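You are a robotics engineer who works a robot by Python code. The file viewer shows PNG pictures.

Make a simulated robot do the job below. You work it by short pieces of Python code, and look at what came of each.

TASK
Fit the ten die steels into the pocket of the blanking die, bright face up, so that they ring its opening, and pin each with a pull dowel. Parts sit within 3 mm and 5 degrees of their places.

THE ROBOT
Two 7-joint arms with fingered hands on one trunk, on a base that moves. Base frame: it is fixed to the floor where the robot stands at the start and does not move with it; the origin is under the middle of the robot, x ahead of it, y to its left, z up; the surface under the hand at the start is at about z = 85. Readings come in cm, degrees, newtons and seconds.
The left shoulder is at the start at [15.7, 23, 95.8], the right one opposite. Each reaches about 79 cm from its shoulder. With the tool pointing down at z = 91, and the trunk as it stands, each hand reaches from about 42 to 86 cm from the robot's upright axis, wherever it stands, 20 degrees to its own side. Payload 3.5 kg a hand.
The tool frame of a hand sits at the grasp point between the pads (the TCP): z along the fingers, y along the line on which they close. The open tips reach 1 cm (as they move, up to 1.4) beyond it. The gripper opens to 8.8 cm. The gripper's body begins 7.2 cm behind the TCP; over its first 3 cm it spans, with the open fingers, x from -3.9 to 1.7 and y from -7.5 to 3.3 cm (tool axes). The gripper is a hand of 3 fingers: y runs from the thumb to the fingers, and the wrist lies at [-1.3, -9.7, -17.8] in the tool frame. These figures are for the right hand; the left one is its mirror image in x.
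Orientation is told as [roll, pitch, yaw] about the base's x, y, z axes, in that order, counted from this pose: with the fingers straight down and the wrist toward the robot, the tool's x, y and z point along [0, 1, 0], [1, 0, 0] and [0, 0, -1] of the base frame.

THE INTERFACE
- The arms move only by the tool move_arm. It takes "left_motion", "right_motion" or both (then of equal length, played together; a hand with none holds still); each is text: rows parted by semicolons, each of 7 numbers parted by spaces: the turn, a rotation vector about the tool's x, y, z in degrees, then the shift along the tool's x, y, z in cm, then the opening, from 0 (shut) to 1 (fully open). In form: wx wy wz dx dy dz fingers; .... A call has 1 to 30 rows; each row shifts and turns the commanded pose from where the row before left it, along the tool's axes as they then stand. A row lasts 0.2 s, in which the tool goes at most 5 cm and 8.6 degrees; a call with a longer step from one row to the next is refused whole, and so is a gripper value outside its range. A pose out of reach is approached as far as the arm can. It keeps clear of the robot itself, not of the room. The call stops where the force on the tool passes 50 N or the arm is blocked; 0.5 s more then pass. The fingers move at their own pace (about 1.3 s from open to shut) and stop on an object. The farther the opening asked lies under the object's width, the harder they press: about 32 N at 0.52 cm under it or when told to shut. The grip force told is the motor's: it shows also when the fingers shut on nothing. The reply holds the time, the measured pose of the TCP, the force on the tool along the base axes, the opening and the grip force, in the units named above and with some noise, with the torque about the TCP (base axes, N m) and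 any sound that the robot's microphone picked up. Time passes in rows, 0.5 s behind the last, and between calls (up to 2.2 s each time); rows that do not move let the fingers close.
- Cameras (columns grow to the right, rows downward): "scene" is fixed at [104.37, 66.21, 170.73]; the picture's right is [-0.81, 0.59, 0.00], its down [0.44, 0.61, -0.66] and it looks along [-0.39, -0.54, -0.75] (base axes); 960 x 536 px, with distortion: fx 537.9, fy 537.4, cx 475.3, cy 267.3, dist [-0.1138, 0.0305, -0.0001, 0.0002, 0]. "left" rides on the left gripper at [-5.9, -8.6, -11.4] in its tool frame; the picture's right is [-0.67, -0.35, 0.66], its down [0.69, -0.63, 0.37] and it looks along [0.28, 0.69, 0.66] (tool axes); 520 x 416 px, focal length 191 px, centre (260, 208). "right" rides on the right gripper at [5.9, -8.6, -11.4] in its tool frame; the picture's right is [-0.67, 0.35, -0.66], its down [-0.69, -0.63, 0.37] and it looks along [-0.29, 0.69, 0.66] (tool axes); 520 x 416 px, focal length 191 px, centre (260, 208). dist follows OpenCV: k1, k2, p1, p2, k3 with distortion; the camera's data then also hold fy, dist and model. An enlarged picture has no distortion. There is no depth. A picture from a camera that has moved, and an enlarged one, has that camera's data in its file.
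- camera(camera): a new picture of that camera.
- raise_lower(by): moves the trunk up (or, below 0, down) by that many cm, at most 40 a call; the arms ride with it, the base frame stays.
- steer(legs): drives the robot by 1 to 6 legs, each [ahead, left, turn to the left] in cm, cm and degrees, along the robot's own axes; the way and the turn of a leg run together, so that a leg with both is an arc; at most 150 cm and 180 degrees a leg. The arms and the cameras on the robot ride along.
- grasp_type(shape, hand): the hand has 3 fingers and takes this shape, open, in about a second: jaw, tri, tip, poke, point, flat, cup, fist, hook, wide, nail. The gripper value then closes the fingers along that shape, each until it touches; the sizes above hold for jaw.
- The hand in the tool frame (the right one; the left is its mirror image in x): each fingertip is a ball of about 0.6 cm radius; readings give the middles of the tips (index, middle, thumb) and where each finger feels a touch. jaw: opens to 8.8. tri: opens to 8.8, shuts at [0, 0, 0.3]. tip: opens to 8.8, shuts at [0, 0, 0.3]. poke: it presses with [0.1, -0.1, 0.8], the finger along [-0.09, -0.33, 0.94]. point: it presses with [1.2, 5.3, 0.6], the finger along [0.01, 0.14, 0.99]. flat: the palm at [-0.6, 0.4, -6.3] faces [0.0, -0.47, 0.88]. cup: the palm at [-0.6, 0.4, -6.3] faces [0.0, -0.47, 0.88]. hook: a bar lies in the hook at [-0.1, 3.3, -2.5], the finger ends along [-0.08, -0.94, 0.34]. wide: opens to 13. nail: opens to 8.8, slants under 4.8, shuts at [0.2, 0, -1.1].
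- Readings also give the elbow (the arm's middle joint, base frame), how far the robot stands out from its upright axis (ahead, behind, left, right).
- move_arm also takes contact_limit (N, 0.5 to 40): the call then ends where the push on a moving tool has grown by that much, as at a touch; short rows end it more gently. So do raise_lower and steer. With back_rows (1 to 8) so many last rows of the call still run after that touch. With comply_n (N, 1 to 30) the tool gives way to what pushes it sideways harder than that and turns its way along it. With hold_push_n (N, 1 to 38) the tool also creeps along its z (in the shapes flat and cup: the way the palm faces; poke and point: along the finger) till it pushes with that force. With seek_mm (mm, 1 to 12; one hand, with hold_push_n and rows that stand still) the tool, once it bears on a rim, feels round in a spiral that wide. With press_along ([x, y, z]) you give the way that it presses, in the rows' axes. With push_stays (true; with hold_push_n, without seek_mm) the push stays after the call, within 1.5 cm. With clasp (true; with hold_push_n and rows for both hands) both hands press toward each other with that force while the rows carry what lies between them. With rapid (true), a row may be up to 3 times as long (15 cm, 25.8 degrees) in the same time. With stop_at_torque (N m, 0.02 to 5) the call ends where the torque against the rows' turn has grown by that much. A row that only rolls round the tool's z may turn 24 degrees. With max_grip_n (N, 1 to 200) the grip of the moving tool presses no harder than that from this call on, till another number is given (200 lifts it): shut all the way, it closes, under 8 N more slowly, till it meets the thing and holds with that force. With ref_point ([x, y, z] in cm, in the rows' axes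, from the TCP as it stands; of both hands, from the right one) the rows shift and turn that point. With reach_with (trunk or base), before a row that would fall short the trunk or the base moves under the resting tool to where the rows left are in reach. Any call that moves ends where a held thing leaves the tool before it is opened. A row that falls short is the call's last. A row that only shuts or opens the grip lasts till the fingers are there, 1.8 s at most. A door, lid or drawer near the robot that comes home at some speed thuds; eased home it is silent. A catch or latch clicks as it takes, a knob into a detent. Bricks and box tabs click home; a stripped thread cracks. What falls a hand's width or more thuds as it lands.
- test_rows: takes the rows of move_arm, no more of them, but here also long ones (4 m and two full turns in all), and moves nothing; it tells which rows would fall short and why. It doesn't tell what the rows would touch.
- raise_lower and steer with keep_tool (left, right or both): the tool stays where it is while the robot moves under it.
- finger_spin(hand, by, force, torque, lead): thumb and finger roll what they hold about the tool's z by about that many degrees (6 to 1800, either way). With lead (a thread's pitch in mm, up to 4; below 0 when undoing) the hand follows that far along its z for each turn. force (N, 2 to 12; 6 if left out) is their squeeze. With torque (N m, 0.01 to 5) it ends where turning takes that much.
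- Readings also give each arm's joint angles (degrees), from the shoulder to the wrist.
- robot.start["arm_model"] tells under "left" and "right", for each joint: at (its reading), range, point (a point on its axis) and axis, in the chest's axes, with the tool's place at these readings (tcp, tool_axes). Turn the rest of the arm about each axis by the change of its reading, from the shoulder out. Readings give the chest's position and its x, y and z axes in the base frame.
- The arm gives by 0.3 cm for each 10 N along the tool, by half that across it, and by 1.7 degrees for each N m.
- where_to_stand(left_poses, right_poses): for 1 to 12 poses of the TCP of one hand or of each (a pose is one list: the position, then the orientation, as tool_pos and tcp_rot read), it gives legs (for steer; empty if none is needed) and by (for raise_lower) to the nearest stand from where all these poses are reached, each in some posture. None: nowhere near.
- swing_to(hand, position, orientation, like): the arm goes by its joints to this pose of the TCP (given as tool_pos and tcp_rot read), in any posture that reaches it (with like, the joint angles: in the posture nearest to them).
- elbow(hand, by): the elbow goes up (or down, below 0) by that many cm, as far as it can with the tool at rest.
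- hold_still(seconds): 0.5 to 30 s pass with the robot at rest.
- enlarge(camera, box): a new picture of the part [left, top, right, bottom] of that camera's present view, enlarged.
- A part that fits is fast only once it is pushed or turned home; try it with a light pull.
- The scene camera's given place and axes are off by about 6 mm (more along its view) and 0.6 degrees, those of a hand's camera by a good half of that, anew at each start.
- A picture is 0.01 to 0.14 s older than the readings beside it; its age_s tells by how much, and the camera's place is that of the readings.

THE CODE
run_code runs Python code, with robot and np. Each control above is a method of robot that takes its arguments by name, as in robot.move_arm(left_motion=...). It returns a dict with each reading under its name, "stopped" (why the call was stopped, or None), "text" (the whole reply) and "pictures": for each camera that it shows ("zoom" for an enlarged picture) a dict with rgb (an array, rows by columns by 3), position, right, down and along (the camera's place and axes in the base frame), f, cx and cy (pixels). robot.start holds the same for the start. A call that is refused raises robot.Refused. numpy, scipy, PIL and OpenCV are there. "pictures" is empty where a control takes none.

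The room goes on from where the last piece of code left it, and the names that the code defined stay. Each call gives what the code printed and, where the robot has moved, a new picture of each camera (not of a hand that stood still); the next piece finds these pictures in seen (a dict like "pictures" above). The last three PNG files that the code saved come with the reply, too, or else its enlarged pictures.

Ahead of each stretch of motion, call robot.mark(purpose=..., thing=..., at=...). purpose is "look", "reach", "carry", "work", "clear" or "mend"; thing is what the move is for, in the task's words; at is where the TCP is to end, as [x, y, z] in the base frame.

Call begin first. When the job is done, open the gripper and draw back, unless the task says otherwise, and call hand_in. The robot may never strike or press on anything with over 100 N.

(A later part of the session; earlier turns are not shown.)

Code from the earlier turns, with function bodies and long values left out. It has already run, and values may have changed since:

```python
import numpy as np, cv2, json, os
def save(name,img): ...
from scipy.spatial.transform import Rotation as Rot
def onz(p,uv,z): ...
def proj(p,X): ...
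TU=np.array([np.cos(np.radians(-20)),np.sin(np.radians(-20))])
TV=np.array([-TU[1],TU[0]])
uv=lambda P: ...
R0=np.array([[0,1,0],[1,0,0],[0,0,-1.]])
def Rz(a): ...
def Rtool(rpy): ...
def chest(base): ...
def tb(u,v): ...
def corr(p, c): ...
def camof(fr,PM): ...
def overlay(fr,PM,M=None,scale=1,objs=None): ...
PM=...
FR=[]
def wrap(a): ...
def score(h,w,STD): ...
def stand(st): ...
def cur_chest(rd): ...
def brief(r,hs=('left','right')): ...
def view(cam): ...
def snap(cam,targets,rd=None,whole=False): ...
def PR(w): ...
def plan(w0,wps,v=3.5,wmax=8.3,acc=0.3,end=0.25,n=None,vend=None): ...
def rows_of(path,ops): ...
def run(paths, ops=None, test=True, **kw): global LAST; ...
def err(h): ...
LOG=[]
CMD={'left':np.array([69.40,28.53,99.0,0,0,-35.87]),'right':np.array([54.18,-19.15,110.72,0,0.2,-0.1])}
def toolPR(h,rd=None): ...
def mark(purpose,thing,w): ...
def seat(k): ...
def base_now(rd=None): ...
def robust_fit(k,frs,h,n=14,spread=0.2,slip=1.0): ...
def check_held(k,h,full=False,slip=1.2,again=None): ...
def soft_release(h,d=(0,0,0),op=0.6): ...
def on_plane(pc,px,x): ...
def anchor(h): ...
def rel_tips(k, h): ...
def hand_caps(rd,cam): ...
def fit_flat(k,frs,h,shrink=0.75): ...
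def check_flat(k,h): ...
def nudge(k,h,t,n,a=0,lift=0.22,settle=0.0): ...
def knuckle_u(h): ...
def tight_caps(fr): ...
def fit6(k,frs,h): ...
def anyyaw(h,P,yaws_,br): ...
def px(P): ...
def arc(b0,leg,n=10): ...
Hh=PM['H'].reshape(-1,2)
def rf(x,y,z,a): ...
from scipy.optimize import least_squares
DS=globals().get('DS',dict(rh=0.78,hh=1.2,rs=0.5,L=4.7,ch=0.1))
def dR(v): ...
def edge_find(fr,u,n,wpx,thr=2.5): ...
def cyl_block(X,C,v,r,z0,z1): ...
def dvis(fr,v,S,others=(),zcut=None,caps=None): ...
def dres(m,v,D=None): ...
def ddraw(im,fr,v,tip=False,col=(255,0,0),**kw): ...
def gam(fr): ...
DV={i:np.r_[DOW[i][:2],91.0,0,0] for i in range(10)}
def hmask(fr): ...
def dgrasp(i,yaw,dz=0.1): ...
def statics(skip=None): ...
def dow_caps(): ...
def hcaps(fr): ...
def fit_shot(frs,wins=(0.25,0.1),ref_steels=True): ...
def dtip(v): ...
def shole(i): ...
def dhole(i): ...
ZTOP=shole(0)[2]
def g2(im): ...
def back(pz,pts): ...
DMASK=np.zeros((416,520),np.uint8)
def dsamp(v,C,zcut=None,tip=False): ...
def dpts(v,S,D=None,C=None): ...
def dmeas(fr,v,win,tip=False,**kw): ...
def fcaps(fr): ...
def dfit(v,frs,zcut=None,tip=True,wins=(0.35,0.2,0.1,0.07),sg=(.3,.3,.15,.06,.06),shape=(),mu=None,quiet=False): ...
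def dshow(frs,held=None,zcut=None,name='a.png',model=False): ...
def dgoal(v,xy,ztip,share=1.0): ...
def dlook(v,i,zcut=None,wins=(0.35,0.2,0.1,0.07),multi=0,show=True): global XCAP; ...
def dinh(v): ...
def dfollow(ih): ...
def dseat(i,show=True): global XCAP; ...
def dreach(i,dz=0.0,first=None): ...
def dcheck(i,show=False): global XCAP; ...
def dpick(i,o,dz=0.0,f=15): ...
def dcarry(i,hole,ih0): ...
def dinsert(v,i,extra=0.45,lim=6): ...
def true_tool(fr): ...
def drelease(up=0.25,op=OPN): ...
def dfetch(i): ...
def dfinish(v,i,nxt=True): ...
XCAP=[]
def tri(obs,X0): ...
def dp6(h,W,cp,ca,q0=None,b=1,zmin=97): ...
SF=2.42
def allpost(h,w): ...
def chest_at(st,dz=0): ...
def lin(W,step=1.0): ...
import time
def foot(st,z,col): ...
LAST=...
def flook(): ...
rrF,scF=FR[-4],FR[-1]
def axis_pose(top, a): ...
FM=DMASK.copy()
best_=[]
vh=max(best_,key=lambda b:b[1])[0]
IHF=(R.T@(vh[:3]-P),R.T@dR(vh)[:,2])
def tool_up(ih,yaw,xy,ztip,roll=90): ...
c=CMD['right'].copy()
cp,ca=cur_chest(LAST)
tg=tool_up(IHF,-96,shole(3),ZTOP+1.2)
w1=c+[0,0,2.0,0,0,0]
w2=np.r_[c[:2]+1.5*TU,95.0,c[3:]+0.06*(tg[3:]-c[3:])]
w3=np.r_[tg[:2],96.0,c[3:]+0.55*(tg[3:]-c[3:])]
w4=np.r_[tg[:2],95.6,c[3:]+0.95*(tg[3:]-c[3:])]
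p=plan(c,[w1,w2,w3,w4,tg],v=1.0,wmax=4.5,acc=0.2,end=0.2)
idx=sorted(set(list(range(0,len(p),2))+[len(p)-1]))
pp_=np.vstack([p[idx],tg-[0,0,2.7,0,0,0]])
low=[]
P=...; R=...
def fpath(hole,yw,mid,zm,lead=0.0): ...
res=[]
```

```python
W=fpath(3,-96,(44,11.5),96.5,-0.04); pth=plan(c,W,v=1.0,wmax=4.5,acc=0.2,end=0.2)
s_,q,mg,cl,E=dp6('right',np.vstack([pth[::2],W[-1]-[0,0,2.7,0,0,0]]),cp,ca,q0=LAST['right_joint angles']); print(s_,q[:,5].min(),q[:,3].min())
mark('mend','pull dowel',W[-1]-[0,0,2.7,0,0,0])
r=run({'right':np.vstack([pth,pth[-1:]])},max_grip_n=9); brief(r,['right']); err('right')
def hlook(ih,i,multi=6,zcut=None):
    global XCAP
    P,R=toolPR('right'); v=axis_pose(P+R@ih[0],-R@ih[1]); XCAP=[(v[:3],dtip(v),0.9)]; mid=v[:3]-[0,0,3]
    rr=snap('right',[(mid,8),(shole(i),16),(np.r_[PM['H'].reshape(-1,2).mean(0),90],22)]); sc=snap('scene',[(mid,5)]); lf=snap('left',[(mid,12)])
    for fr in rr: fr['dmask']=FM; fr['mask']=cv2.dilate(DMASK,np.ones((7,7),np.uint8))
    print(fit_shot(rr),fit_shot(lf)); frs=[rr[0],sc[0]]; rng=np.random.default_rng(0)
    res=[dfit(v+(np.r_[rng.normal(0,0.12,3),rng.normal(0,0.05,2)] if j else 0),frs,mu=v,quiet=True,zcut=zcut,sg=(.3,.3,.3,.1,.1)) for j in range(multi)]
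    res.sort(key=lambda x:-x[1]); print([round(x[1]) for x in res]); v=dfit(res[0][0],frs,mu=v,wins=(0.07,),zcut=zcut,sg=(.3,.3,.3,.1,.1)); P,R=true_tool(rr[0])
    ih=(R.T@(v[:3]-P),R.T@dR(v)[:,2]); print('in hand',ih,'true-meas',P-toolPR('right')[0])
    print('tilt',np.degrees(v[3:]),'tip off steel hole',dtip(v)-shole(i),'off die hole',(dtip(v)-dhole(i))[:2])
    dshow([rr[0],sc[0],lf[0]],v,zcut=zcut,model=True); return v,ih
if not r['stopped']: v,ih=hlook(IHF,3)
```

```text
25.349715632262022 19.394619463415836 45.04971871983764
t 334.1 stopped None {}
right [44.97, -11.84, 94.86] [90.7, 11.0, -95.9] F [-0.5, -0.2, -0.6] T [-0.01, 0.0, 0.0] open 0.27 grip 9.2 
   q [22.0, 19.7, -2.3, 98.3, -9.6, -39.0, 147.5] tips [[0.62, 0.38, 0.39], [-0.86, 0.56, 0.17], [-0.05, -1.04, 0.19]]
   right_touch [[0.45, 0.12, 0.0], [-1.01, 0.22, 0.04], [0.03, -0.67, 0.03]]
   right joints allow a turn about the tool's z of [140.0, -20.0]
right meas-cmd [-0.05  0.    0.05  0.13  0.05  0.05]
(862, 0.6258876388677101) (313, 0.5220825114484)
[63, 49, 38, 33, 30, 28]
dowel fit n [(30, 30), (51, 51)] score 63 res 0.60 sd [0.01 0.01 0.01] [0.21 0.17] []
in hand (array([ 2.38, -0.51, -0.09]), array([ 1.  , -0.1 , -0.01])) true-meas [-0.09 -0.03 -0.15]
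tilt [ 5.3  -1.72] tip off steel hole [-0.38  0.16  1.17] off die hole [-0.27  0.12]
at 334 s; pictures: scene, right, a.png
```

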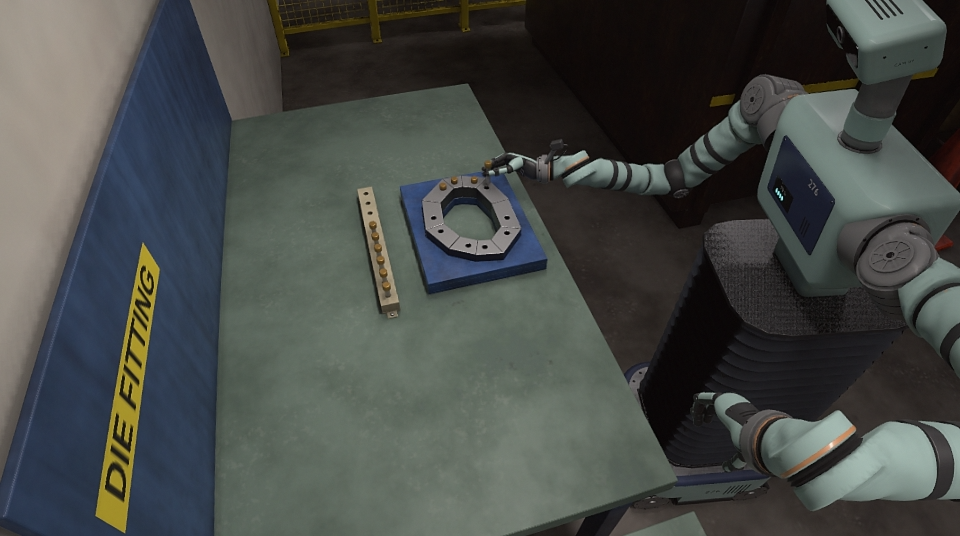

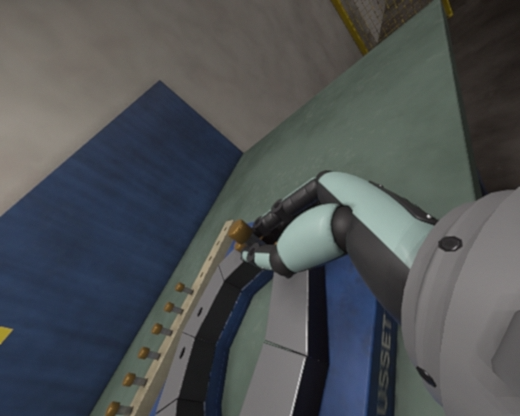

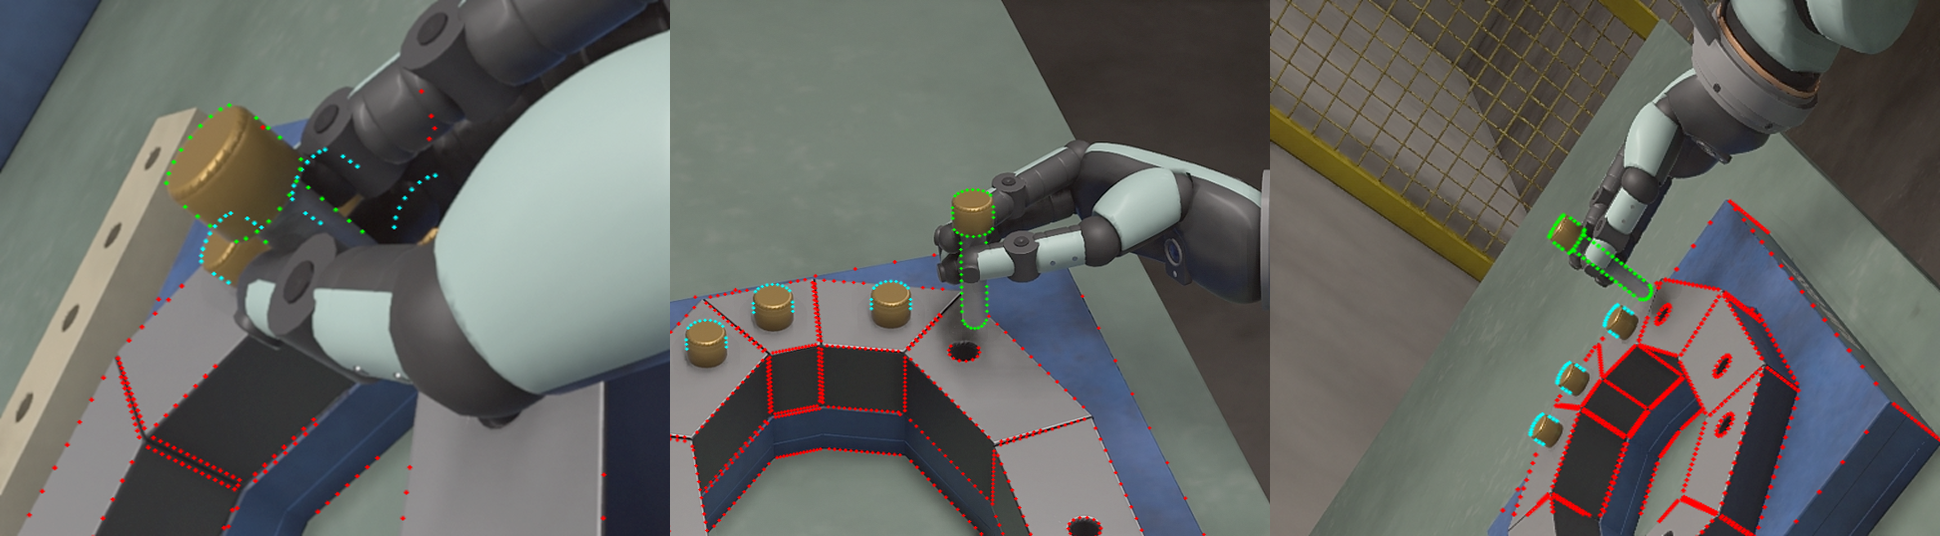

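```python
print(LAST['right_elbow'],uv(LAST['right_elbow'][:2]))
mid=0.7*shole(3)+0.3*dhole(3)
g1=dgoal(v,mid,ZTOP+0.45); g2_=dgoal(v,mid,ZTOP-0.5); g3=dgoal(v,mid,ZTOP-1.55)
p=plan(CMD['right'],[g1,g2_,g3],v=0.25,wmax=1.2,acc=0.5,end=0.3); print(p[[0,3,5,-1]],len(p))
mark('mend','pull dowel',g3)
r=run({'right':np.vstack([p,p[-1:],p[-1:]])},contact_limit=3.5); brief(r,['right']); err('right')
v,ih=hlook(ih,3,zcut=ZTOP+0.1)
```

```text
[2.51, 10.91, 88.01] [[-1.37 11.11]]
[[ 45.02 -11.84  94.81  90.57  10.95 -95.95]
 [ 45.25 -11.76  94.6   89.96   8.07 -96.03]
 [ 45.44 -11.69  94.29  89.47   5.8  -96.1 ]
 [ 45.46 -11.68  92.13  89.41   5.5  -96.11]] 16
t 335.3 stopped stopped in row 4 (right hand): the held thing left the tool; the commanded pose is now the measured one {}
right [45.22, -11.79, 94.62] [90.0, 8.9, -96.0] F [0.0, -0.6, 0.2] T [-0.01, -0.02, -0.02] open 0.01 grip 4.9 
   q [22.1, 19.2, -2.5, 97.3, -12.3, -37.6, 146.9] tips [[0.45, 0.1, 0.31], [-0.93, 0.15, 0.27], [-0.09, -0.72, 0.23]]
   right joints allow a turn about the tool's z of [150.0, -20.0]
   stopped in row 4 (right hand) the held thing left the tool; the commanded pose is now the measured one
right meas-cmd [0. 0. 0. 0. 0. 0.]
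(870, 0.6722100353301911) (312, 0.5872626663183407)
[25, 24, 22, 22, 18, 15]
dowel fit n [(21, 32), (33, 48)] score 25 res 0.99 sd [0.01 0.01 0.01] [0.26 0.24] []
in hand (array([ 2.75, -1.11, -0.04]), array([ 0.97, -0.21, -0.07])) true-meas [-0.07 -0.01 -0.17]
tilt [-3.77 -3.84] tip off steel hole [ 0.24 -0.08  1.36] off die hole [ 0.35 -0.11]
at 336 s; pictures: scene, right, a.png
```

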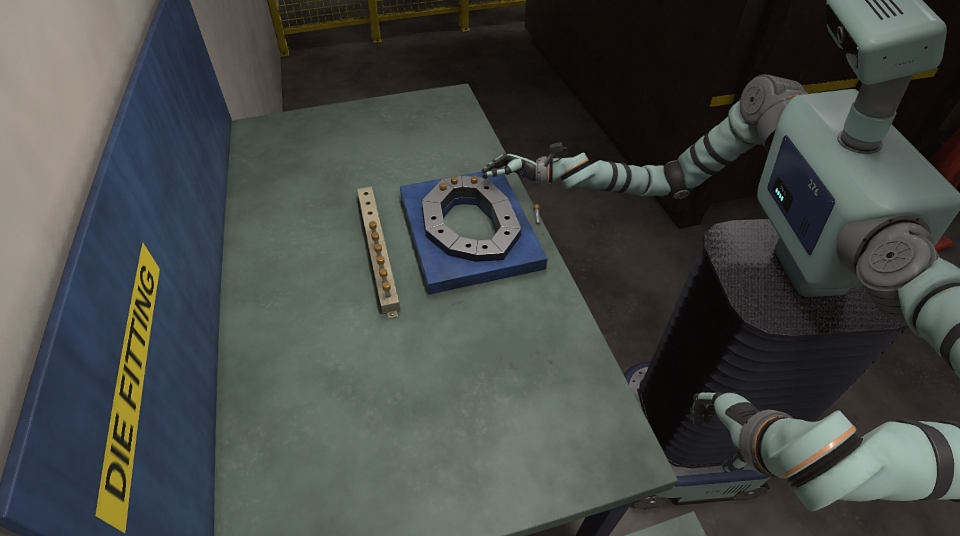

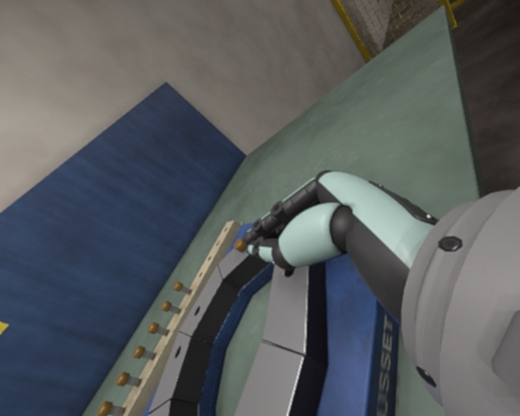

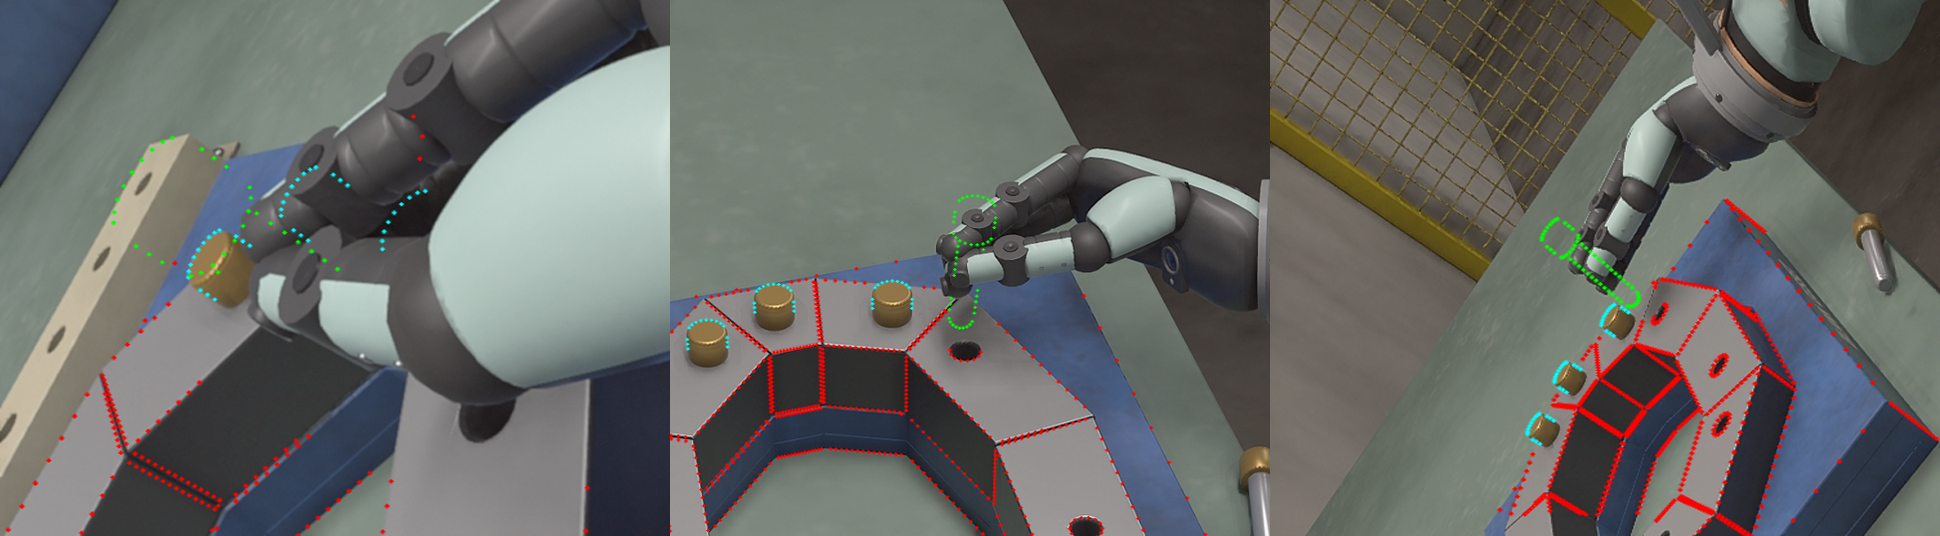

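```python
p0=view('scene'); z=robot.enlarge(camera='scene',box=[440,130,760,309])['pictures']['zoom']; pl=view('left')
save('a.png',cv2.resize(gam(dict(p=p0)),None,fx=1.7,fy=1.7,interpolation=cv2.INTER_CUBIC)); save('b.png',np.hstack([gam(dict(p=z)),cv2.resize(gam(dict(p=pl)),(670,536))]))
print(LOG[-1])
```

```text
Traceback (most recent call last):
  File "code156", line 3, in <module>
    save('a.png',cv2.resize(gam(dict(p=p0)),None,fx=1.7,fy=1.7,interpolation=cv2.INTER_CUBIC)); save('b.png',np.hstack([gam(dict(p=z)),cv2.resize(gam(dict(p=pl)),(670,536))]))
                                                                                                             ~~~~~~~~~^^^^^^^^^^^^^^^^^^^^^^^^^^^^^^^^^^^^^^^^^^^^^^^^^^^^^^^^
ValueError: all the input array dimensions except for the concatenation axis must match exactly, but along dimension 0, the array at index 0 has size 538 and the array at index 1 has size 536
at 336 s; pictures: a.png
```

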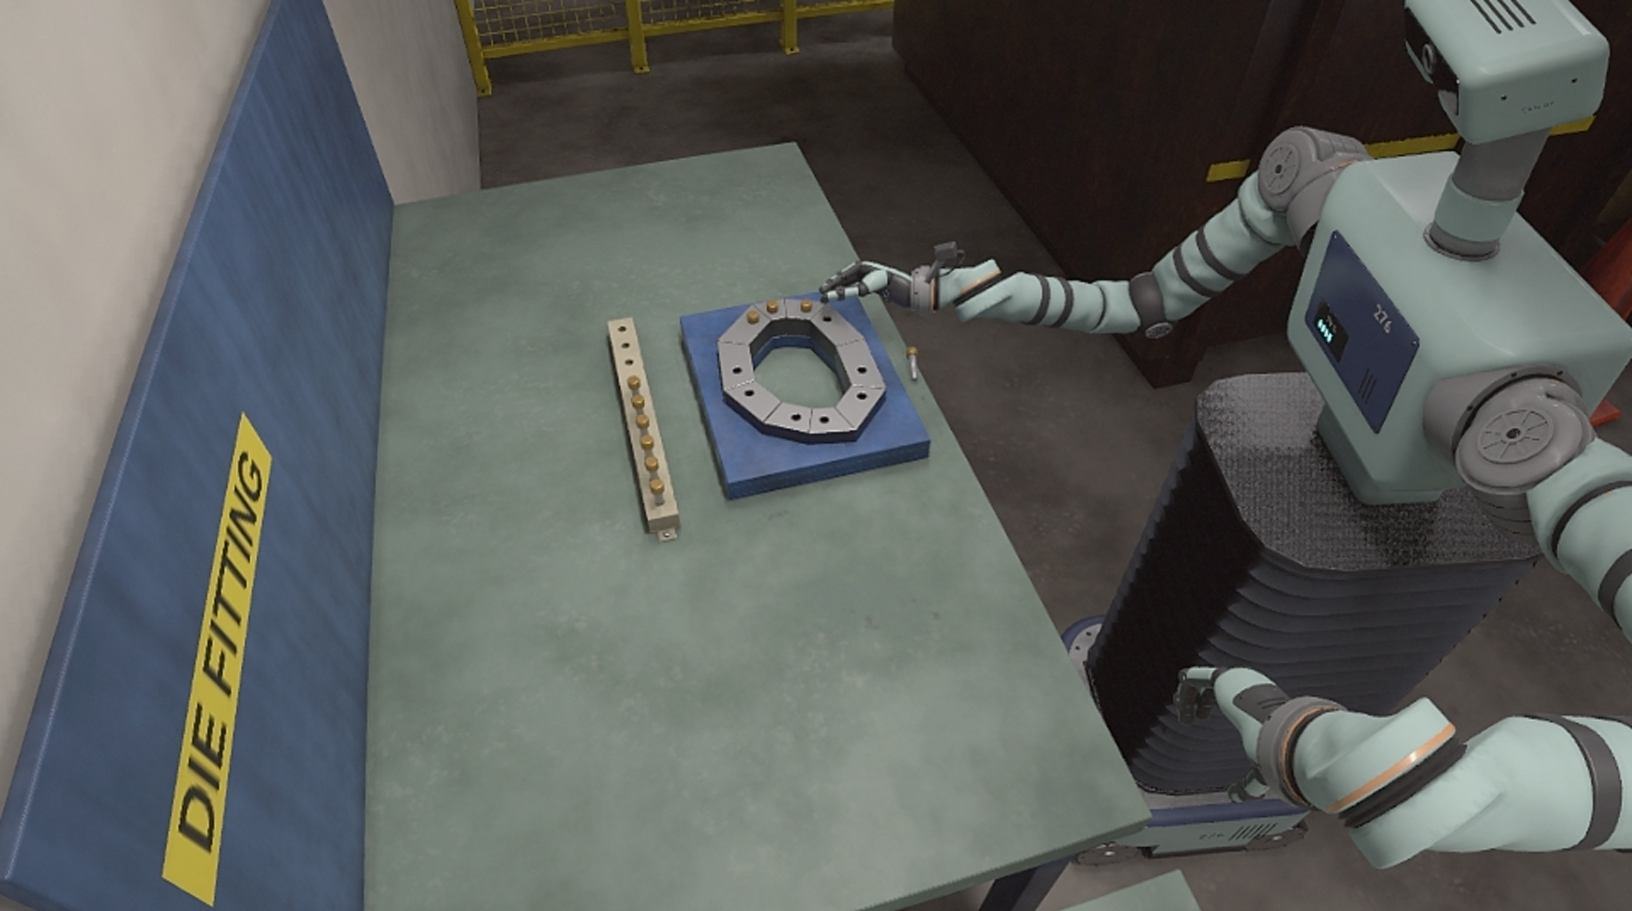

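```python
print(LOG[-1][-700:])
XCAP=[]
pc=corr(view('scene'),PM['c_scene']); X1=np.array(onz(pc,(537,213),85.6)).ravel(); print(X1,uv(X1[:2]))
sc=snap('scene',[(X1,4)]); lf=snap('left',[(X1,10),(np.r_[tb(48,14),89],25)]); rr=snap('right',[(X1,10),(np.r_[tb(45,12),89],25)]); print(len(rr),fit_shot(lf))
ims=[cv2.resize(gam(f),(int(f['p']['rgb'].shape[1]*800/f['p']['rgb'].shape[0]),800),interpolation=cv2.INTER_CUBIC) for f in (sc[0],lf[0])]; ims[0]=ims[0][:,300:1100]
save('a.png',np.hstack(ims)); print(sc[0]['p']['rgb'].shape,lf[0]['p']['rgb'].shape)
```

```text
ght_wrist_torque: [-0.01, -0.02, -0.02]
right_opening: 0.01
right_grip_force: 4.9
right_shape: jaw
right_fingertips: [[0.45, 0.1, 0.31], [-0.93, 0.15, 0.27], [-0.09, -0.72, 0.23]]
right_joint angles: [22.1, 19.2, -2.5, 97.3, -12.3, -37.6, 146.9]
right_elbow: [2.7, 11.01, 87.64]
right joints allow a turn about the tool's z of: [150.0, -20.0]
trunk travel left (down, up): [-23.0, 22.5]
robot x, y, heading: [7.01, 47.08, -32.9]
stands out: [65.4, 26.5, 60.0, 39.0]
chest position: [7.98, 46.65, 115.3]
chest axes: [[0.8319, -0.5379, -0.1364], [0.5429, 0.8398, -0.0009], [0.115, -0.0733, 0.9907]]
stopped in row 4 (right hand): the held thing left the tool; the commanded pose is now the measured one
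[37.75 -1.67 85.6 ] [[36.05 11.34]]
1 (598, 0.6346648248353708)
(538, 960, 3) (416, 520, 3)
at 336 s; pictures: a.png
```

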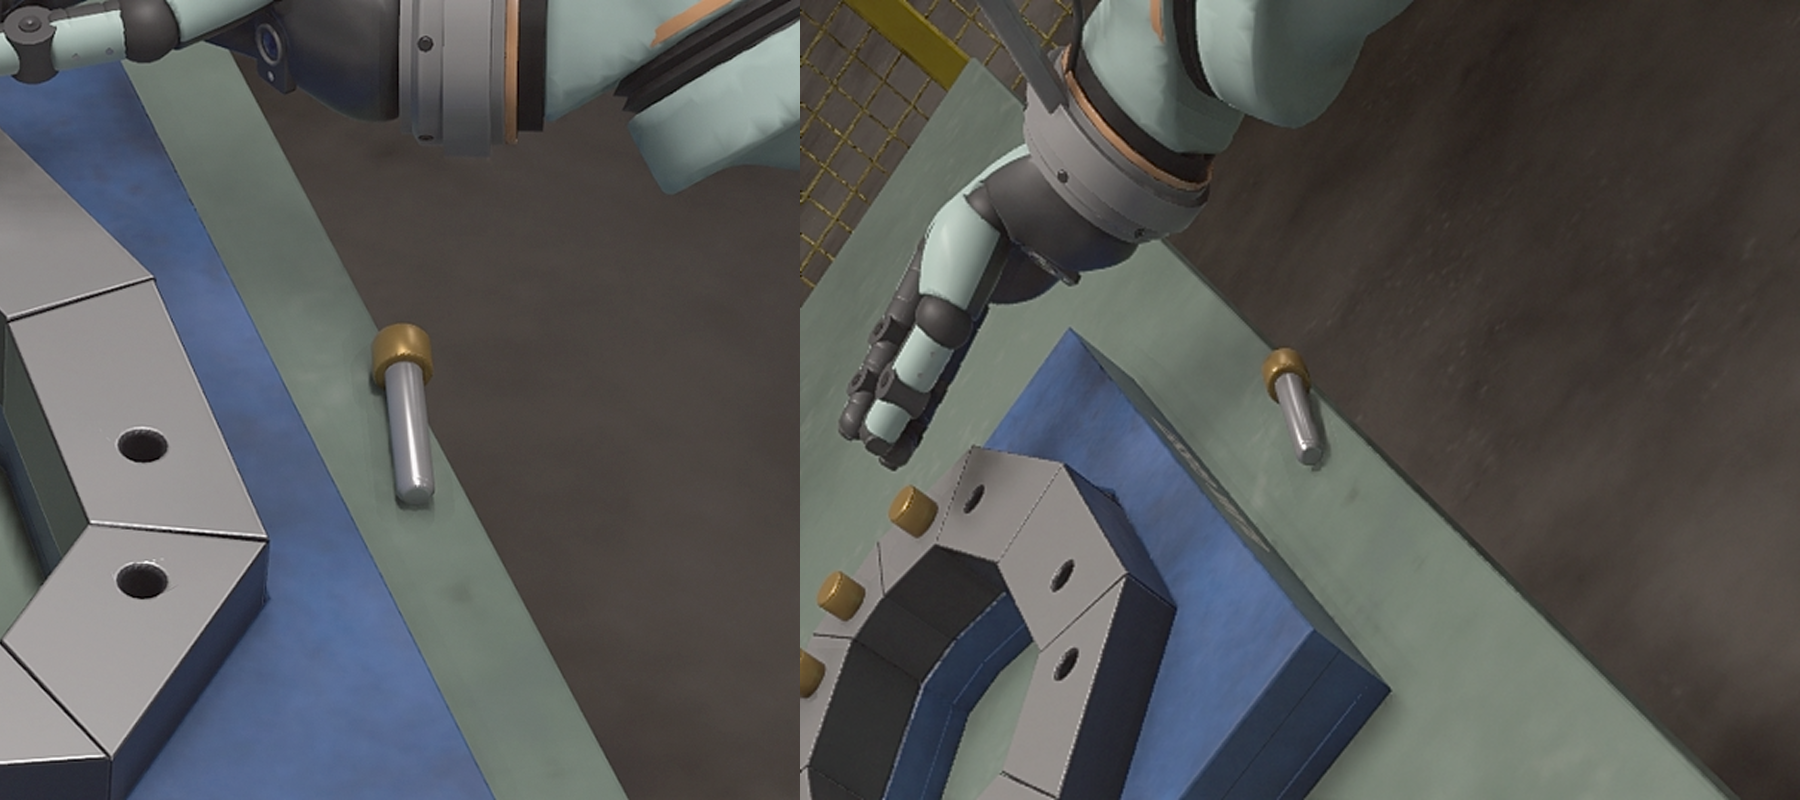

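```python
k1=538/800; k2=416/800
Tp,e1=tri([(sc[0],((416+300)*k1,492*k1)),(lf[0],((1311-800)*k2,454*k2))],X1); Hc,e2=tri([(sc[0],((402+300)*k1,357*k1)),(lf[0],((1287-800)*k2,375*k2))],X1)
print(Tp,e1,Hc,e2,np.linalg.norm(Tp-Hc))
def lyfit(Hc,Tp,frs):
    a=(Tp-Hc)/np.linalg.norm(Tp-Hc); v=axis_pose(Hc-0.58*a,a)
    for fr in frs: fr['dmask']=None
    for win in (0.2,0.1,0.07):
        MM=[]
        for fr in frs:
            m=dmeas(fr,v,win); keep=(m['S'][:,0]==1)|(m['S'][:,0]==3); MM.append({k:(x[keep] if isinstance(x,np.ndarray) and len(x)==len(keep) else x) for k,x in m.items()})
        # it lies on the bench: head rim and shaft end touch the top
        def f(x):
            z=dR(x)[:,2]; return np.concatenate([dres(m,x) for m in MM]+[[((x[:3]-0.58*z-Hc)@a)/0.03,((x[:3]-5.45*z-Tp)@a)/0.04,((x[:3]-1.15*z)[2]-ZB-0.78)/0.01,((x[:3]-5.3*z)[2]-ZB-0.49)/0.01]])
        s=least_squares(f,v,loss='cauchy'); v=s.x
    return v
ZB=PM['zt'][0]; print(ZB,PM['zs'])
vg=lyfit(Hc,Tp,[sc[0],lf[0]]); ag=-dR(vg)[:,2]
print(vg,ag,'azim bench',np.degrees(np.arctan2(ag[1],ag[0]))+20,'elev',np.degrees(np.arcsin(ag[2])))
print('uv top',uv(vg[:2]),'head bottom',uv((vg[:3]+1.2*ag)[:2]),'tip',uv((vg[:3]+5.5*ag)[:2]))
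pcs=camof(sc[0],PM)
for px_ in ((262,100),(341,250),(500,556),(605,758)): print('edge',uv(np.array(onz(pcs,((px_[0]+300)*k1,px_[1]*k1),ZB)).ravel()[:2]))
ims=[]
for f in (sc[0],lf[0]):
    im=ddraw(overlay(f,PM),f,vg,col=(0,255,0))
    for u in proj(camof(f,PM),np.array([np.r_[tb(35.75,v_),ZB] for v_ in np.arange(0,25,0.7)])): cv2.circle(im,tuple(((u-0.5)*16).astype(int).tolist()),14,(255,255,0),-1,cv2.LINE_AA,4)
    ims.append(cv2.resize(im,(int(im.shape[1]*800/im.shape[0]),800),interpolation=cv2.INTER_CUBIC))
ims[0]=ims[0][:,300:1100]; save('a.png',np.hstack(ims))
```

```text
[39.59  0.88 85.34] 0.00816708639888372 [36.73 -3.12 85.68] 0.0243869325605111 4.927113264751313
84.90929596259257 [0.03 0.09]
[36.43 -3.59 85.77  1.23 -0.86] [ 0.57  0.82 -0.07] azim bench 74.8918846208103 elev -3.9677174168969533
uv top [[35.46  9.08]] head bottom [[35.77 10.24]] tip [[36.89 14.38]]
edge [[35.32 -2.57]]
edge [[35.35  4.24]]
edge [[35.46 16.81]]
edge [[35.53 24.3 ]]
at 336 s; pictures: a.png
```

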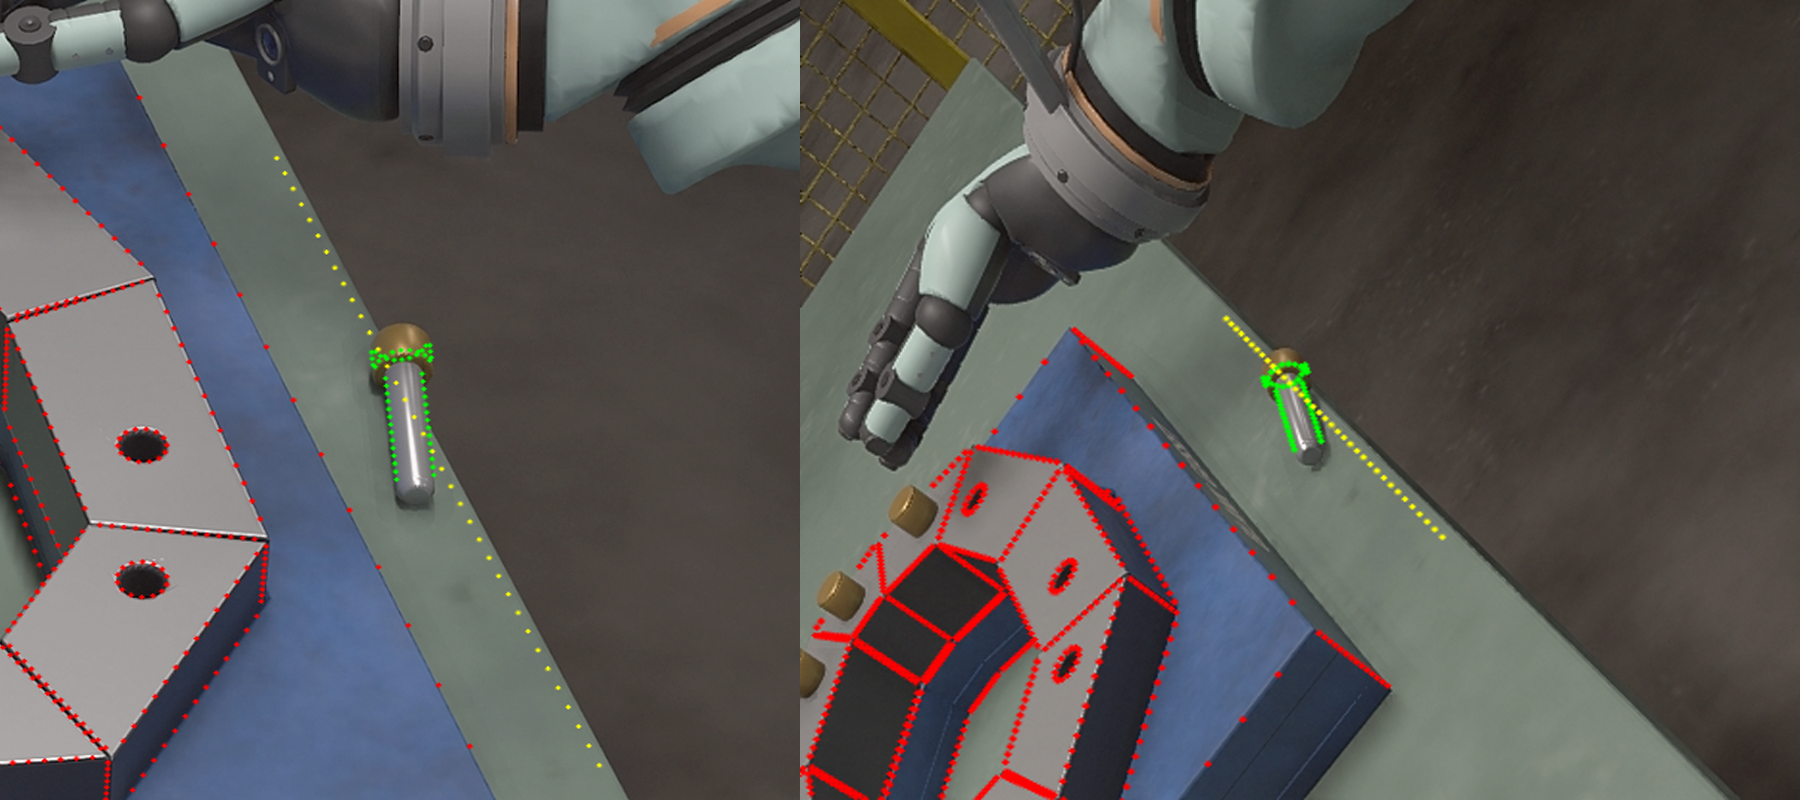

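```python
def rect(fr,x0,h='right',S=60):
    P,R=toolPR(h,fr['rd']); ys=np.arange(-7,7,1/S); zs=np.arange(-8,1.6,1/S); Y,Z=np.meshgrid(ys,zs)
    X=P+np.c_[np.full(Y.size,x0),Y.ravel(),Z.ravel()]@R.T-[0,0,0.12]; u=proj(camof(fr,PM),X)-0.5
    im=cv2.remap(gam(fr),u[:,0].reshape(Y.shape).astype(np.float32),u[:,1].reshape(Y.shape).astype(np.float32),cv2.INTER_CUBIC)
    for k in range(-6,7): cv2.line(im,(int((k+7)*S),0),(int((k+7)*S),im.shape[0]),(255,255,0) if k else (255,0,0),1)
    for k in range(-7,2): cv2.line(im,(0,int((k+8)*S)),(im.shape[1],int((k+8)*S)),(255,255,0) if k else (255,0,0),1)
    for t in fr['rd'][h+'_fingertips']: cv2.circle(im,(int((t[1]+7)*S),int((t[2]+8)*S)),4,(0,255,0),-1)
    return im
cands=[(j,f['rd']['right_tcp_rot'],f['rd']['right_opening'],f['rd']['time']) for j,f in enumerate(FR) if f['cam']=='scene' and f['rd']['time']>235]
print(cands)
```

```text
[(220, [0.3, -0.3, 152.6], 3.02, 236.6), (224, [-2.1, 0.3, 153.5], 3.03, 239.7), (228, [-1.9, 0.5, 152.5], 3.02, 241.8), (232, [-2.1, 1.1, 152.8], 3.04, 243.5), (236, [-2.2, 0.7, 152.8], 3.05, 244.8), (240, [-2.2, 0.7, 152.9], 5.65, 247.1), (241, [-2.2, 0.7, 152.9], 5.65, 247.1), (242, [-2.2, 0.7, 152.9], 5.65, 247.1), (243, [-2.2, 0.7, 152.9], 5.65, 247.1), (246, [0.0, 0.2, -61.9], 3.5, 252.8), (248, [0.0, 0.1, -61.8], 0.74, 254.6), (251, [-0.3, 0.0, -69.9], 0.88, 258.1), (255, [-0.3, 0.0, -69.9], 0.88, 258.1), (259, [-1.2, 2.4, -69.8], 0.8, 261.8), (263, [-1.0, 2.3, -69.8], 3.11, 266.7), (269, [-0.1, 0.0, -87.6], 0.83, 274.9), (273, [-2.6, -1.0, -87.6], 1.51, 281.7), (279, [-0.4, 0.0, -106.2], 0.72, 290.3), (283, [-2.6, -2.7, -106.2], 2.9, 295.9), (289, [0.0, -0.1, -117.3], 0.0, 304.9), (293, [0.0, -0.1, -117.3], 0.0, 304.9), (295, [-0.3, -0.2, -117.1], 0.0, 309.1), (300, [-22.7, 0.1, 84.9],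 2.77, 318.9), (304, [-22.7, 0.0, 84.9], 2.77, 320.2), (308, [-22.7, 0.0, 84.9], 0.26, 322.1), (312, [90.7, 11.0, -95.9], 0.27, 334.1), (317, [90.0, 8.9, -96.0], 0.01, 335.3), (319, [90.0, 8.9, -96.0], 0.01, 335.3)]
at 336 s; pictures: none, as the robot has not moved
```

```python
save('a.png',np.hstack([rect(FR[224],-0.7),rect(FR[263],0.5)]))
print(FR[224]['rd']['right_fingertips'],FR[263]['rd']['right_fingertips'])
```

```text
[[0.49, 2.48, 0.3], [-0.97, 2.61, 0.4], [-0.09, -2.34, 0.28]] [[0.49, 2.14, 0.34], [-0.97, 1.95, 0.26], [-0.02, -2.33, 0.26]]
at 336 s; pictures: a.png
```

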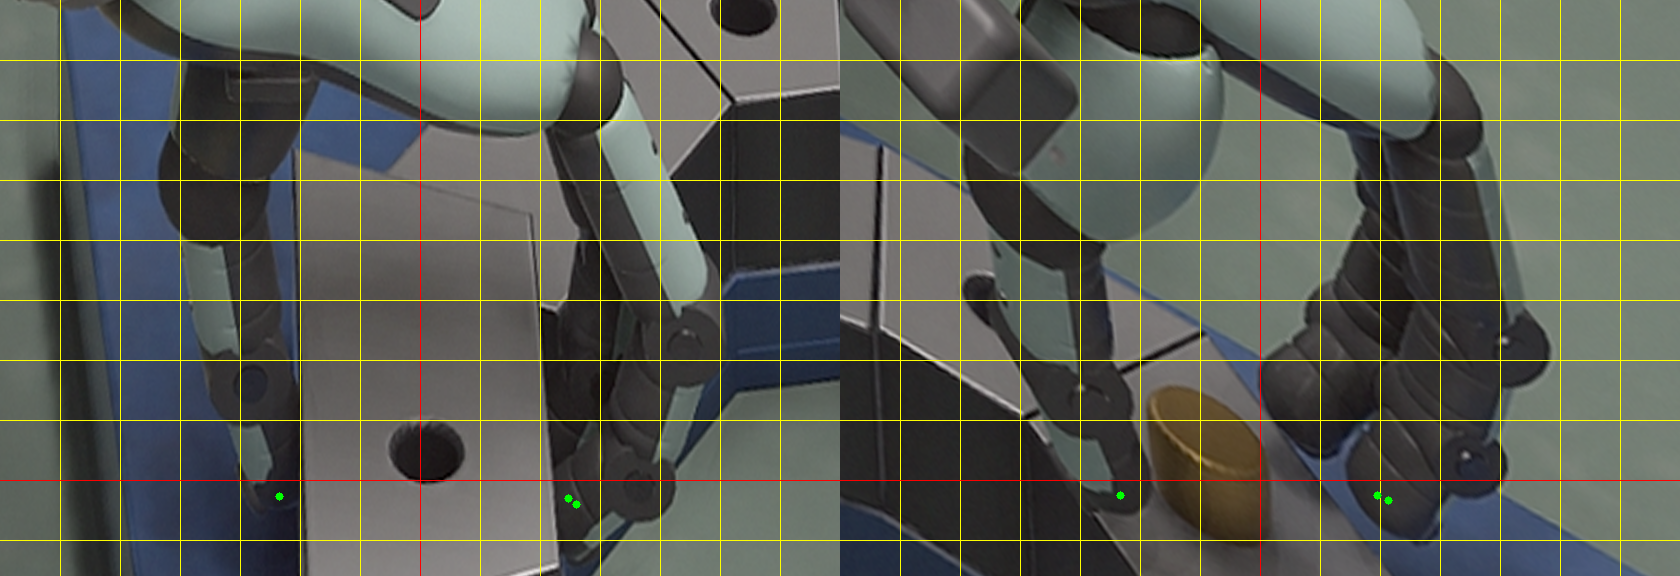

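```python
cp,ca=cur_chest(LAST)
yawg=np.degrees(np.arctan2(-ag[1],-ag[0]))-90+360; rollg=np.degrees(np.arcsin(-ag[2])); Rg=Rtool([rollg,0,yawg]); print(yawg,rollg,Rg[:,0],ag)
gG=np.r_[vg[:3]+SF*ag-Rg@[0,0.0,0.42],rollg,0,yawg]; print(gG,uv(gG[:2]))
res=[]
for hole,yw in ((3,-96),(3,-110),(4,-85),(4,-110),(4,-135),(5,-125),(5,-150)):
    for turn in (0,360):
        ins=np.r_[shole(hole)[:2],92.2,90,8,yw+turn]; dE=ins[3:]-gG[3:]
        for lead in (0,0.15,-0.15,0.3,-0.3):
            W=[gG,gG+[0,0,6,0,0,0],np.r_[tb(41,14),96.5,gG[3:]+dE*[0.5-lead,0.5,0.5+lead]],ins+[0,0,3.5,0,0,0],ins]
            for b in (0,1):
                s_,q,mg,cl,E=dp6('right',lin(W),cp,ca,b=b,zmin=80); res.append((round(s_),b,hole,yw+turn,lead,q[0].round().tolist(),q[-1].round().tolist(),round(np.abs(q[:,5]).min())))
res.sort(key=lambda x:-x[0])
for x in res[:10]: print(x)
print()
for x in [x for x in res if x[3]>0][:10]: print(x)
```

```text
144.8918846208103 3.9677174168969533 [-0.57 -0.82  0.07] [ 0.57  0.82 -0.07]
[ 37.84  -1.6   86.02   3.97   0.   144.89] [[36.1  11.44]]
(19, 1, 3, -96, 0.15, [88.0, 35.0, -97.0, 42.0, -109.0, 132.0, -23.0], [89.0, 54.0, -127.0, 94.0, 138.0, 86.0, 39.0], 17)
(18, 1, 4, -85, 0.15, [88.0, 35.0, -97.0, 42.0, -109.0, 132.0, -23.0], [91.0, 48.0, -127.0, 103.0, 132.0, 94.0, 33.0], 19)
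(8, 1, 5, 210, 0, [88.0, 35.0, -97.0, 42.0, -109.0, 132.0, -23.0], [99.0, -3.0, -139.0, 49.0, -152.0, 127.0, 12.0], 127)
(8, 1, 5, 210, 0.15, [88.0, 35.0, -97.0, 42.0, -109.0, 132.0, -23.0], [99.0, -3.0, -139.0, 49.0, -152.0, 127.0, 12.0], 124)
(8, 1, 5, 210, -0.15, [88.0, 35.0, -97.0, 42.0, -109.0, 132.0, -23.0], [99.0, -3.0, -139.0, 49.0, -152.0, 127.0, 12.0], 127)
(8, 1, 5, 210, 0.3, [88.0, 35.0, -97.0, 42.0, -109.0, 132.0, -23.0], [99.0, -3.0, -139.0, 49.0, -152.0, 127.0, 12.0], 119)
(7, 1, 3, -110, 0.15, [88.0, 35.0, -97.0, 42.0, -109.0, 132.0, -23.0], [95.0, 44.0, -133.0, 92.0, 154.0, 101.0, 35.0], 13)
(2, 1, 4, 225, 0, [88.0, 35.0, -97.0, 42.0, -109.0, 132.0, -23.0], [108.0, 8.0, -145.0, 79.0, -154.0, 112.0, 37.0], 112)
(2, 1, 4, 225, 0.15, [88.0, 35.0, -97.0, 42.0, -109.0, 132.0, -23.0], [108.0, 8.0, -145.0, 79.0, -154.0, 112.0, 37.0], 112)
(2, 1, 4, 225, -0.15, [88.0, 35.0, -97.0, 42.0, -109.0, 132.0, -23.0], [108.0, 8.0, -145.0, 79.0, -154.0, 112.0, 37.0], 112)

(8, 1, 5, 210, 0, [88.0, 35.0, -97.0, 42.0, -109.0, 132.0, -23.0], [99.0, -3.0, -139.0, 49.0, -152.0, 127.0, 12.0], 127)
(8, 1, 5, 210, 0.15, [88.0, 35.0, -97.0, 42.0, -109.0, 132.0, -23.0], [99.0, -3.0, -139.0, 49.0, -152.0, 127.0, 12.0], 124)
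(8, 1, 5, 210, -0.15, [88.0, 35.0, -97.0, 42.0, -109.0, 132.0, -23.0], [99.0, -3.0, -139.0, 49.0, -152.0, 127.0, 12.0], 127)
(8, 1, 5, 210, 0.3, [88.0, 35.0, -97.0, 42.0, -109.0, 132.0, -23.0], [99.0, -3.0, -139.0, 49.0, -152.0, 127.0, 12.0], 119)
(2, 1, 4, 225, 0, [88.0, 35.0, -97.0, 42.0, -109.0, 132.0, -23.0], [108.0, 8.0, -145.0, 79.0, -154.0, 112.0, 37.0], 112)
(2, 1, 4, 225, 0.15, [88.0, 35.0, -97.0, 42.0, -109.0, 132.0, -23.0], [108.0, 8.0, -145.0, 79.0, -154.0, 112.0, 37.0], 112)
(2, 1, 4, 225, -0.15, [88.0, 35.0, -97.0, 42.0, -109.0, 132.0, -23.0], [108.0, 8.0, -145.0, 79.0, -154.0, 112.0, 37.0], 112)
(2, 1, 4, 225, 0.3, [88.0, 35.0, -97.0, 42.0, -109.0, 132.0, -23.0], [108.0, 8.0, -145.0, 79.0, -154.0, 112.0, 37.0], 105)
(2, 1, 5, 235, 0, [88.0, 35.0, -97.0, 42.0, -109.0, 132.0, -23.0], [109.0, 5.0, -145.0, 81.0, -158.0, 109.0, 39.0], 109)
(2, 1, 5, 235, 0.15, [88.0, 35.0, -97.0, 42.0, -109.0, 132.0, -23.0], [109.0, 5.0, -145.0, 81.0, -158.0, 109.0, 39.0], 104)
at 336 s; pictures: none, as the robot has not moved
```

```python
bN=base_now(); cp8,ca8=cur_chest(LAST)
def chest2(st,up):
    if not up: return chest(stand(st))
    b1=np.array(stand(st)); Rr=Rz(b1[2]-bN[2]); return Rr@(cp8-np.r_[bN[:2],0])+np.r_[b1[:2],0],Rr@ca8
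print(chest2((8.56,29.87,-13),0))
res=[]; t0=time.time()
for st in [(u_,v_,h_) for u_ in (10,5,0) for v_ in (30,38,46,54) for h_ in (-13,5)]:
  for up in (0,1):
    c_,a_=chest2(st,up); bb=[]
    for hole,yw in ((5,200),(5,215),(6,160),(6,175),(6,190),(6,203)):
        ins=np.r_[shole(hole)[:2],92.2,90,8,yw]; dE=ins[3:]-gG[3:]
        W=[gG,gG+[0,0,8,0,0,0],np.r_[tb(43,16),96.5,gG[3:]+dE*0.5],ins+[0,0,3.5,0,0,0],ins]
        s_,q,mg,cl,E=dp6('right',lin(W),c_,a_,b=1,zmin=95); bb.append((round(s_),hole,yw,q[0].round().tolist(),q[-1].round().tolist()))
    S_=np.array([st],float)
    dw=[int(max(score('right',[*DV[i][:2],91,y],S_)[0][1] for y in (-60,-45,-30,-15,0))) for i in DV]
    hl=[int(max(score('right',[*Hh[i],91,y],S_)[0][1] for y in (-115,-100,-85,-70,-55,-40))) for i in range(3,10)]
    b_=max(bb); res.append((b_[0],st,up,b_[1:],min(dw),min(hl)))
res.sort(key=lambda x:-min(x[0],x[4]+5,x[5]+5)); print(time.time()-t0)
for x in res[:14]: print(x)
```

```text
(array([ 22.29,  22.52, 106.66]), array([[ 0.81,  0.54,  0.21],
       [-0.53,  0.84, -0.13],
       [-0.25, -0.  ,  0.97]]))
10.919602632522583
(14, (10, 54, -13), 0, (6, 203, [113.0, 90.0, -115.0, 116.0, -96.0, 113.0, 4.0], [128.0, 18.0, -133.0, 110.0, -148.0, 147.0, 32.0]), 39, 14)
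(14, (5, 38, 5), 1, (5, 215, [34.0, 68.0, -37.0, 117.0, -126.0, 133.0, 25.0], [106.0, 10.0, -133.0, 102.0, -148.0, 150.0, 41.0]), 37, 11)
(13, (0, 38, 5), 0, (5, 215, [119.0, 87.0, -121.0, 121.0, -78.0, 96.0, 30.0], [128.0, 18.0, -133.0, 112.0, -139.0, 146.0, 39.0]), 39, 22)
(12, (10, 46, -13), 1, (5, 200, [93.0, 69.0, -109.0, 110.0, -90.0, 95.0, 21.0], [109.0, 3.0, -133.0, 95.0, -144.0, 148.0, 38.0]), 36, 14)
(12, (5, 46, -13), 1, (5, 200, [86.0, 63.0, -97.0, 98.0, -97.0, 108.0, 14.0], [107.0, 3.0, -133.0, 84.0, -152.0, 150.0, 25.0]), 29, 25)
(11, (5, 46, 5), 0, (5, 200, [122.0, 106.0, -127.0, 127.0, -93.0, 108.0, 18.0], [123.0, 31.0, -133.0, 121.0, -140.0, 153.0, 45.0]), 37, 8)
(10, (5, 38, 5), 0, (6, 203, [129.0, 91.0, -133.0, 131.0, -77.0, 89.0, 36.0], [127.0, 13.0, -133.0, 97.0, -134.0, 153.0, 28.0]), 37, 11)
(10, (5, 46, 5), 1, (5, 200, [90.0, 89.0, -115.0, 114.0, -87.0, 90.0, 21.0], [101.0, 24.0, -133.0, 102.0, -151.0, 154.0, 38.0]), 37, 8)
(10, (5, 54, -13), 0, (6, 203, [104.0, 82.0, -103.0, 105.0, -99.0, 120.0, -0.0], [125.0, 18.0, -133.0, 98.0, -154.0, 147.0, 22.0]), 20, 25)
(10, (0, 30, 5), 1, (5, 215, [55.0, 58.0, -55.0, 106.0, -117.0, 124.0, 36.0], [107.0, -1.0, -133.0, 79.0, -149.0, 153.0, 22.0]), 29, 23)
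(9, (5, 30, 5), 1, (5, 215, [42.0, 56.0, -43.0, 118.0, -127.0, 132.0, 39.0], [111.0, -4.0, -133.0, 88.0, -136.0, 148.0, 35.0]), 38, 12)
(8, (10, 54, -13), 1, (6, 203, [86.0, 76.0, -103.0, 102.0, -99.0, 106.0, 4.0], [108.0, 8.0, -139.0, 90.0, -146.0, 136.0, 37.0]), 39, 14)
(8, (5, 54, -13), 1, (6, 203, [83.0, 69.0, -97.0, 90.0, -103.0, 114.0, -2.0], [106.0, 7.0, -139.0, 77.0, -148.0, 135.0, 27.0]), 20, 25)
(8, (5, 54, 5), 0, (6, 203, [108.0, 114.0, -115.0, 118.0, -104.0, 120.0, -2.0], [122.0, 40.0, -139.0, 117.0, -155.0, 152.0, 33.0]), 37, 9)
at 336 s; pictures: none, as the robot has not moved
```

```python
for st in ((5,46,-13),(7,46,-13),(7,48,-13),(5,42,-13),(7,44,-8)):
    c_,a_=chest2(st,1)
    for b in (0,1):
        out=[]
        for hole,yw,rl in ((5,200,90),(5,200,86),(5,208,86),(5,216,86)):
            ins=np.r_[shole(hole)[:2],92.2,rl,7,yw]; dE=ins[3:]-gG[3:]
            W=[gG,gG+[0,0,8,0,0,0],np.r_[tb(42,16),96.5,gG[3:]+dE*0.5],ins+[0,0,3.5,0,0,0],ins]
            s_,q,mg,cl,E=dp6('right',lin(W),c_,a_,b=b,zmin=92); out.append(round(s_))
        print(st,b,out,q[0].round(),q[-1].round(),uv(E[-1,:2]).round(),E[-1,2].round())
sc=snap('scene',[(X1,4)]); save('a.png',cv2.resize(ddraw(gam(sc[0]),sc[0],vg,col=(0,255,0))[150:400,380:580],None,fx=3,fy=3,interpolation=cv2.INTER_CUBIC))
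```

```text
(5, 46, -13) 0 [0, 0, 0, 0] [  77.   63.  -85.   98.  152. -117.  -90.] [ 115.    1. -139.  100.  129. -127.  -46.] [[36. 28.]] 120.0
(5, 46, -13) 1 [10, 13, 14, 8] [ 86.  63. -97.  98. -97. 108.  14.] [ 115.    1. -139.  100. -141.  127.   45.] [[36. 28.]] 120.0
(7, 46, -13) 0 [2, 2, 2, 2] [  80.   66.  -91.  103.  150. -110.  -93.] [ 116.    0. -139.  104.  131. -126.  -42.] [[38. 29.]] 121.0
(7, 46, -13) 1 [13, 14, 13, 8] [  89.   65. -103.  103.  -93.  102.   17.] [ 116.    0. -139.  104. -139.  126.   49.] [[38. 29.]] 121.0
(7, 48, -13) 0 [2, 2, 2, 2] [  80.   68.  -91.  101.  150. -112.  -95.] [ 114.    5. -139.  106.  128. -129.  -39.] [[38. 28.]] 120.0
(7, 48, -13) 1 [10, 14, 11, 8] [  89.   67. -103.  101.  -94.  104.   13.] [ 114.    5. -139.  106. -145.  129.   47.] [[38. 28.]] 120.0
(5, 42, -13) 0 [-1, -1, 0, 0] [  78.   59.  -85.  100.  151. -114.  -85.] [ 119.   -7. -139.   95.  134. -123.  -50.] [[34. 29.]] 120.0
(5, 42, -13) 1 [7, 9, 9, 10] [ 87.  59. -97. 100. -94. 105.  21.] [ 113.   -1. -133.   95. -148.  138.   35.] [[36. 25.]] 119.0
(7, 44, -8) 0 [3, 3, 3, 4] [  79.   72.  -91.  109.  148. -105.  -91.] [ 115.    1. -139.  105.  135. -127.  -38.] [[39. 29.]] 121.0
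(7, 44, -8) 1 [12, 14, 14, 11] [  92.   70. -109.  109.  -88.   94.   23.] [ 109.    8. -133.  106. -153.  144.   39.] [[40. 25.]] 119.0
at 336 s; pictures: a.png
```

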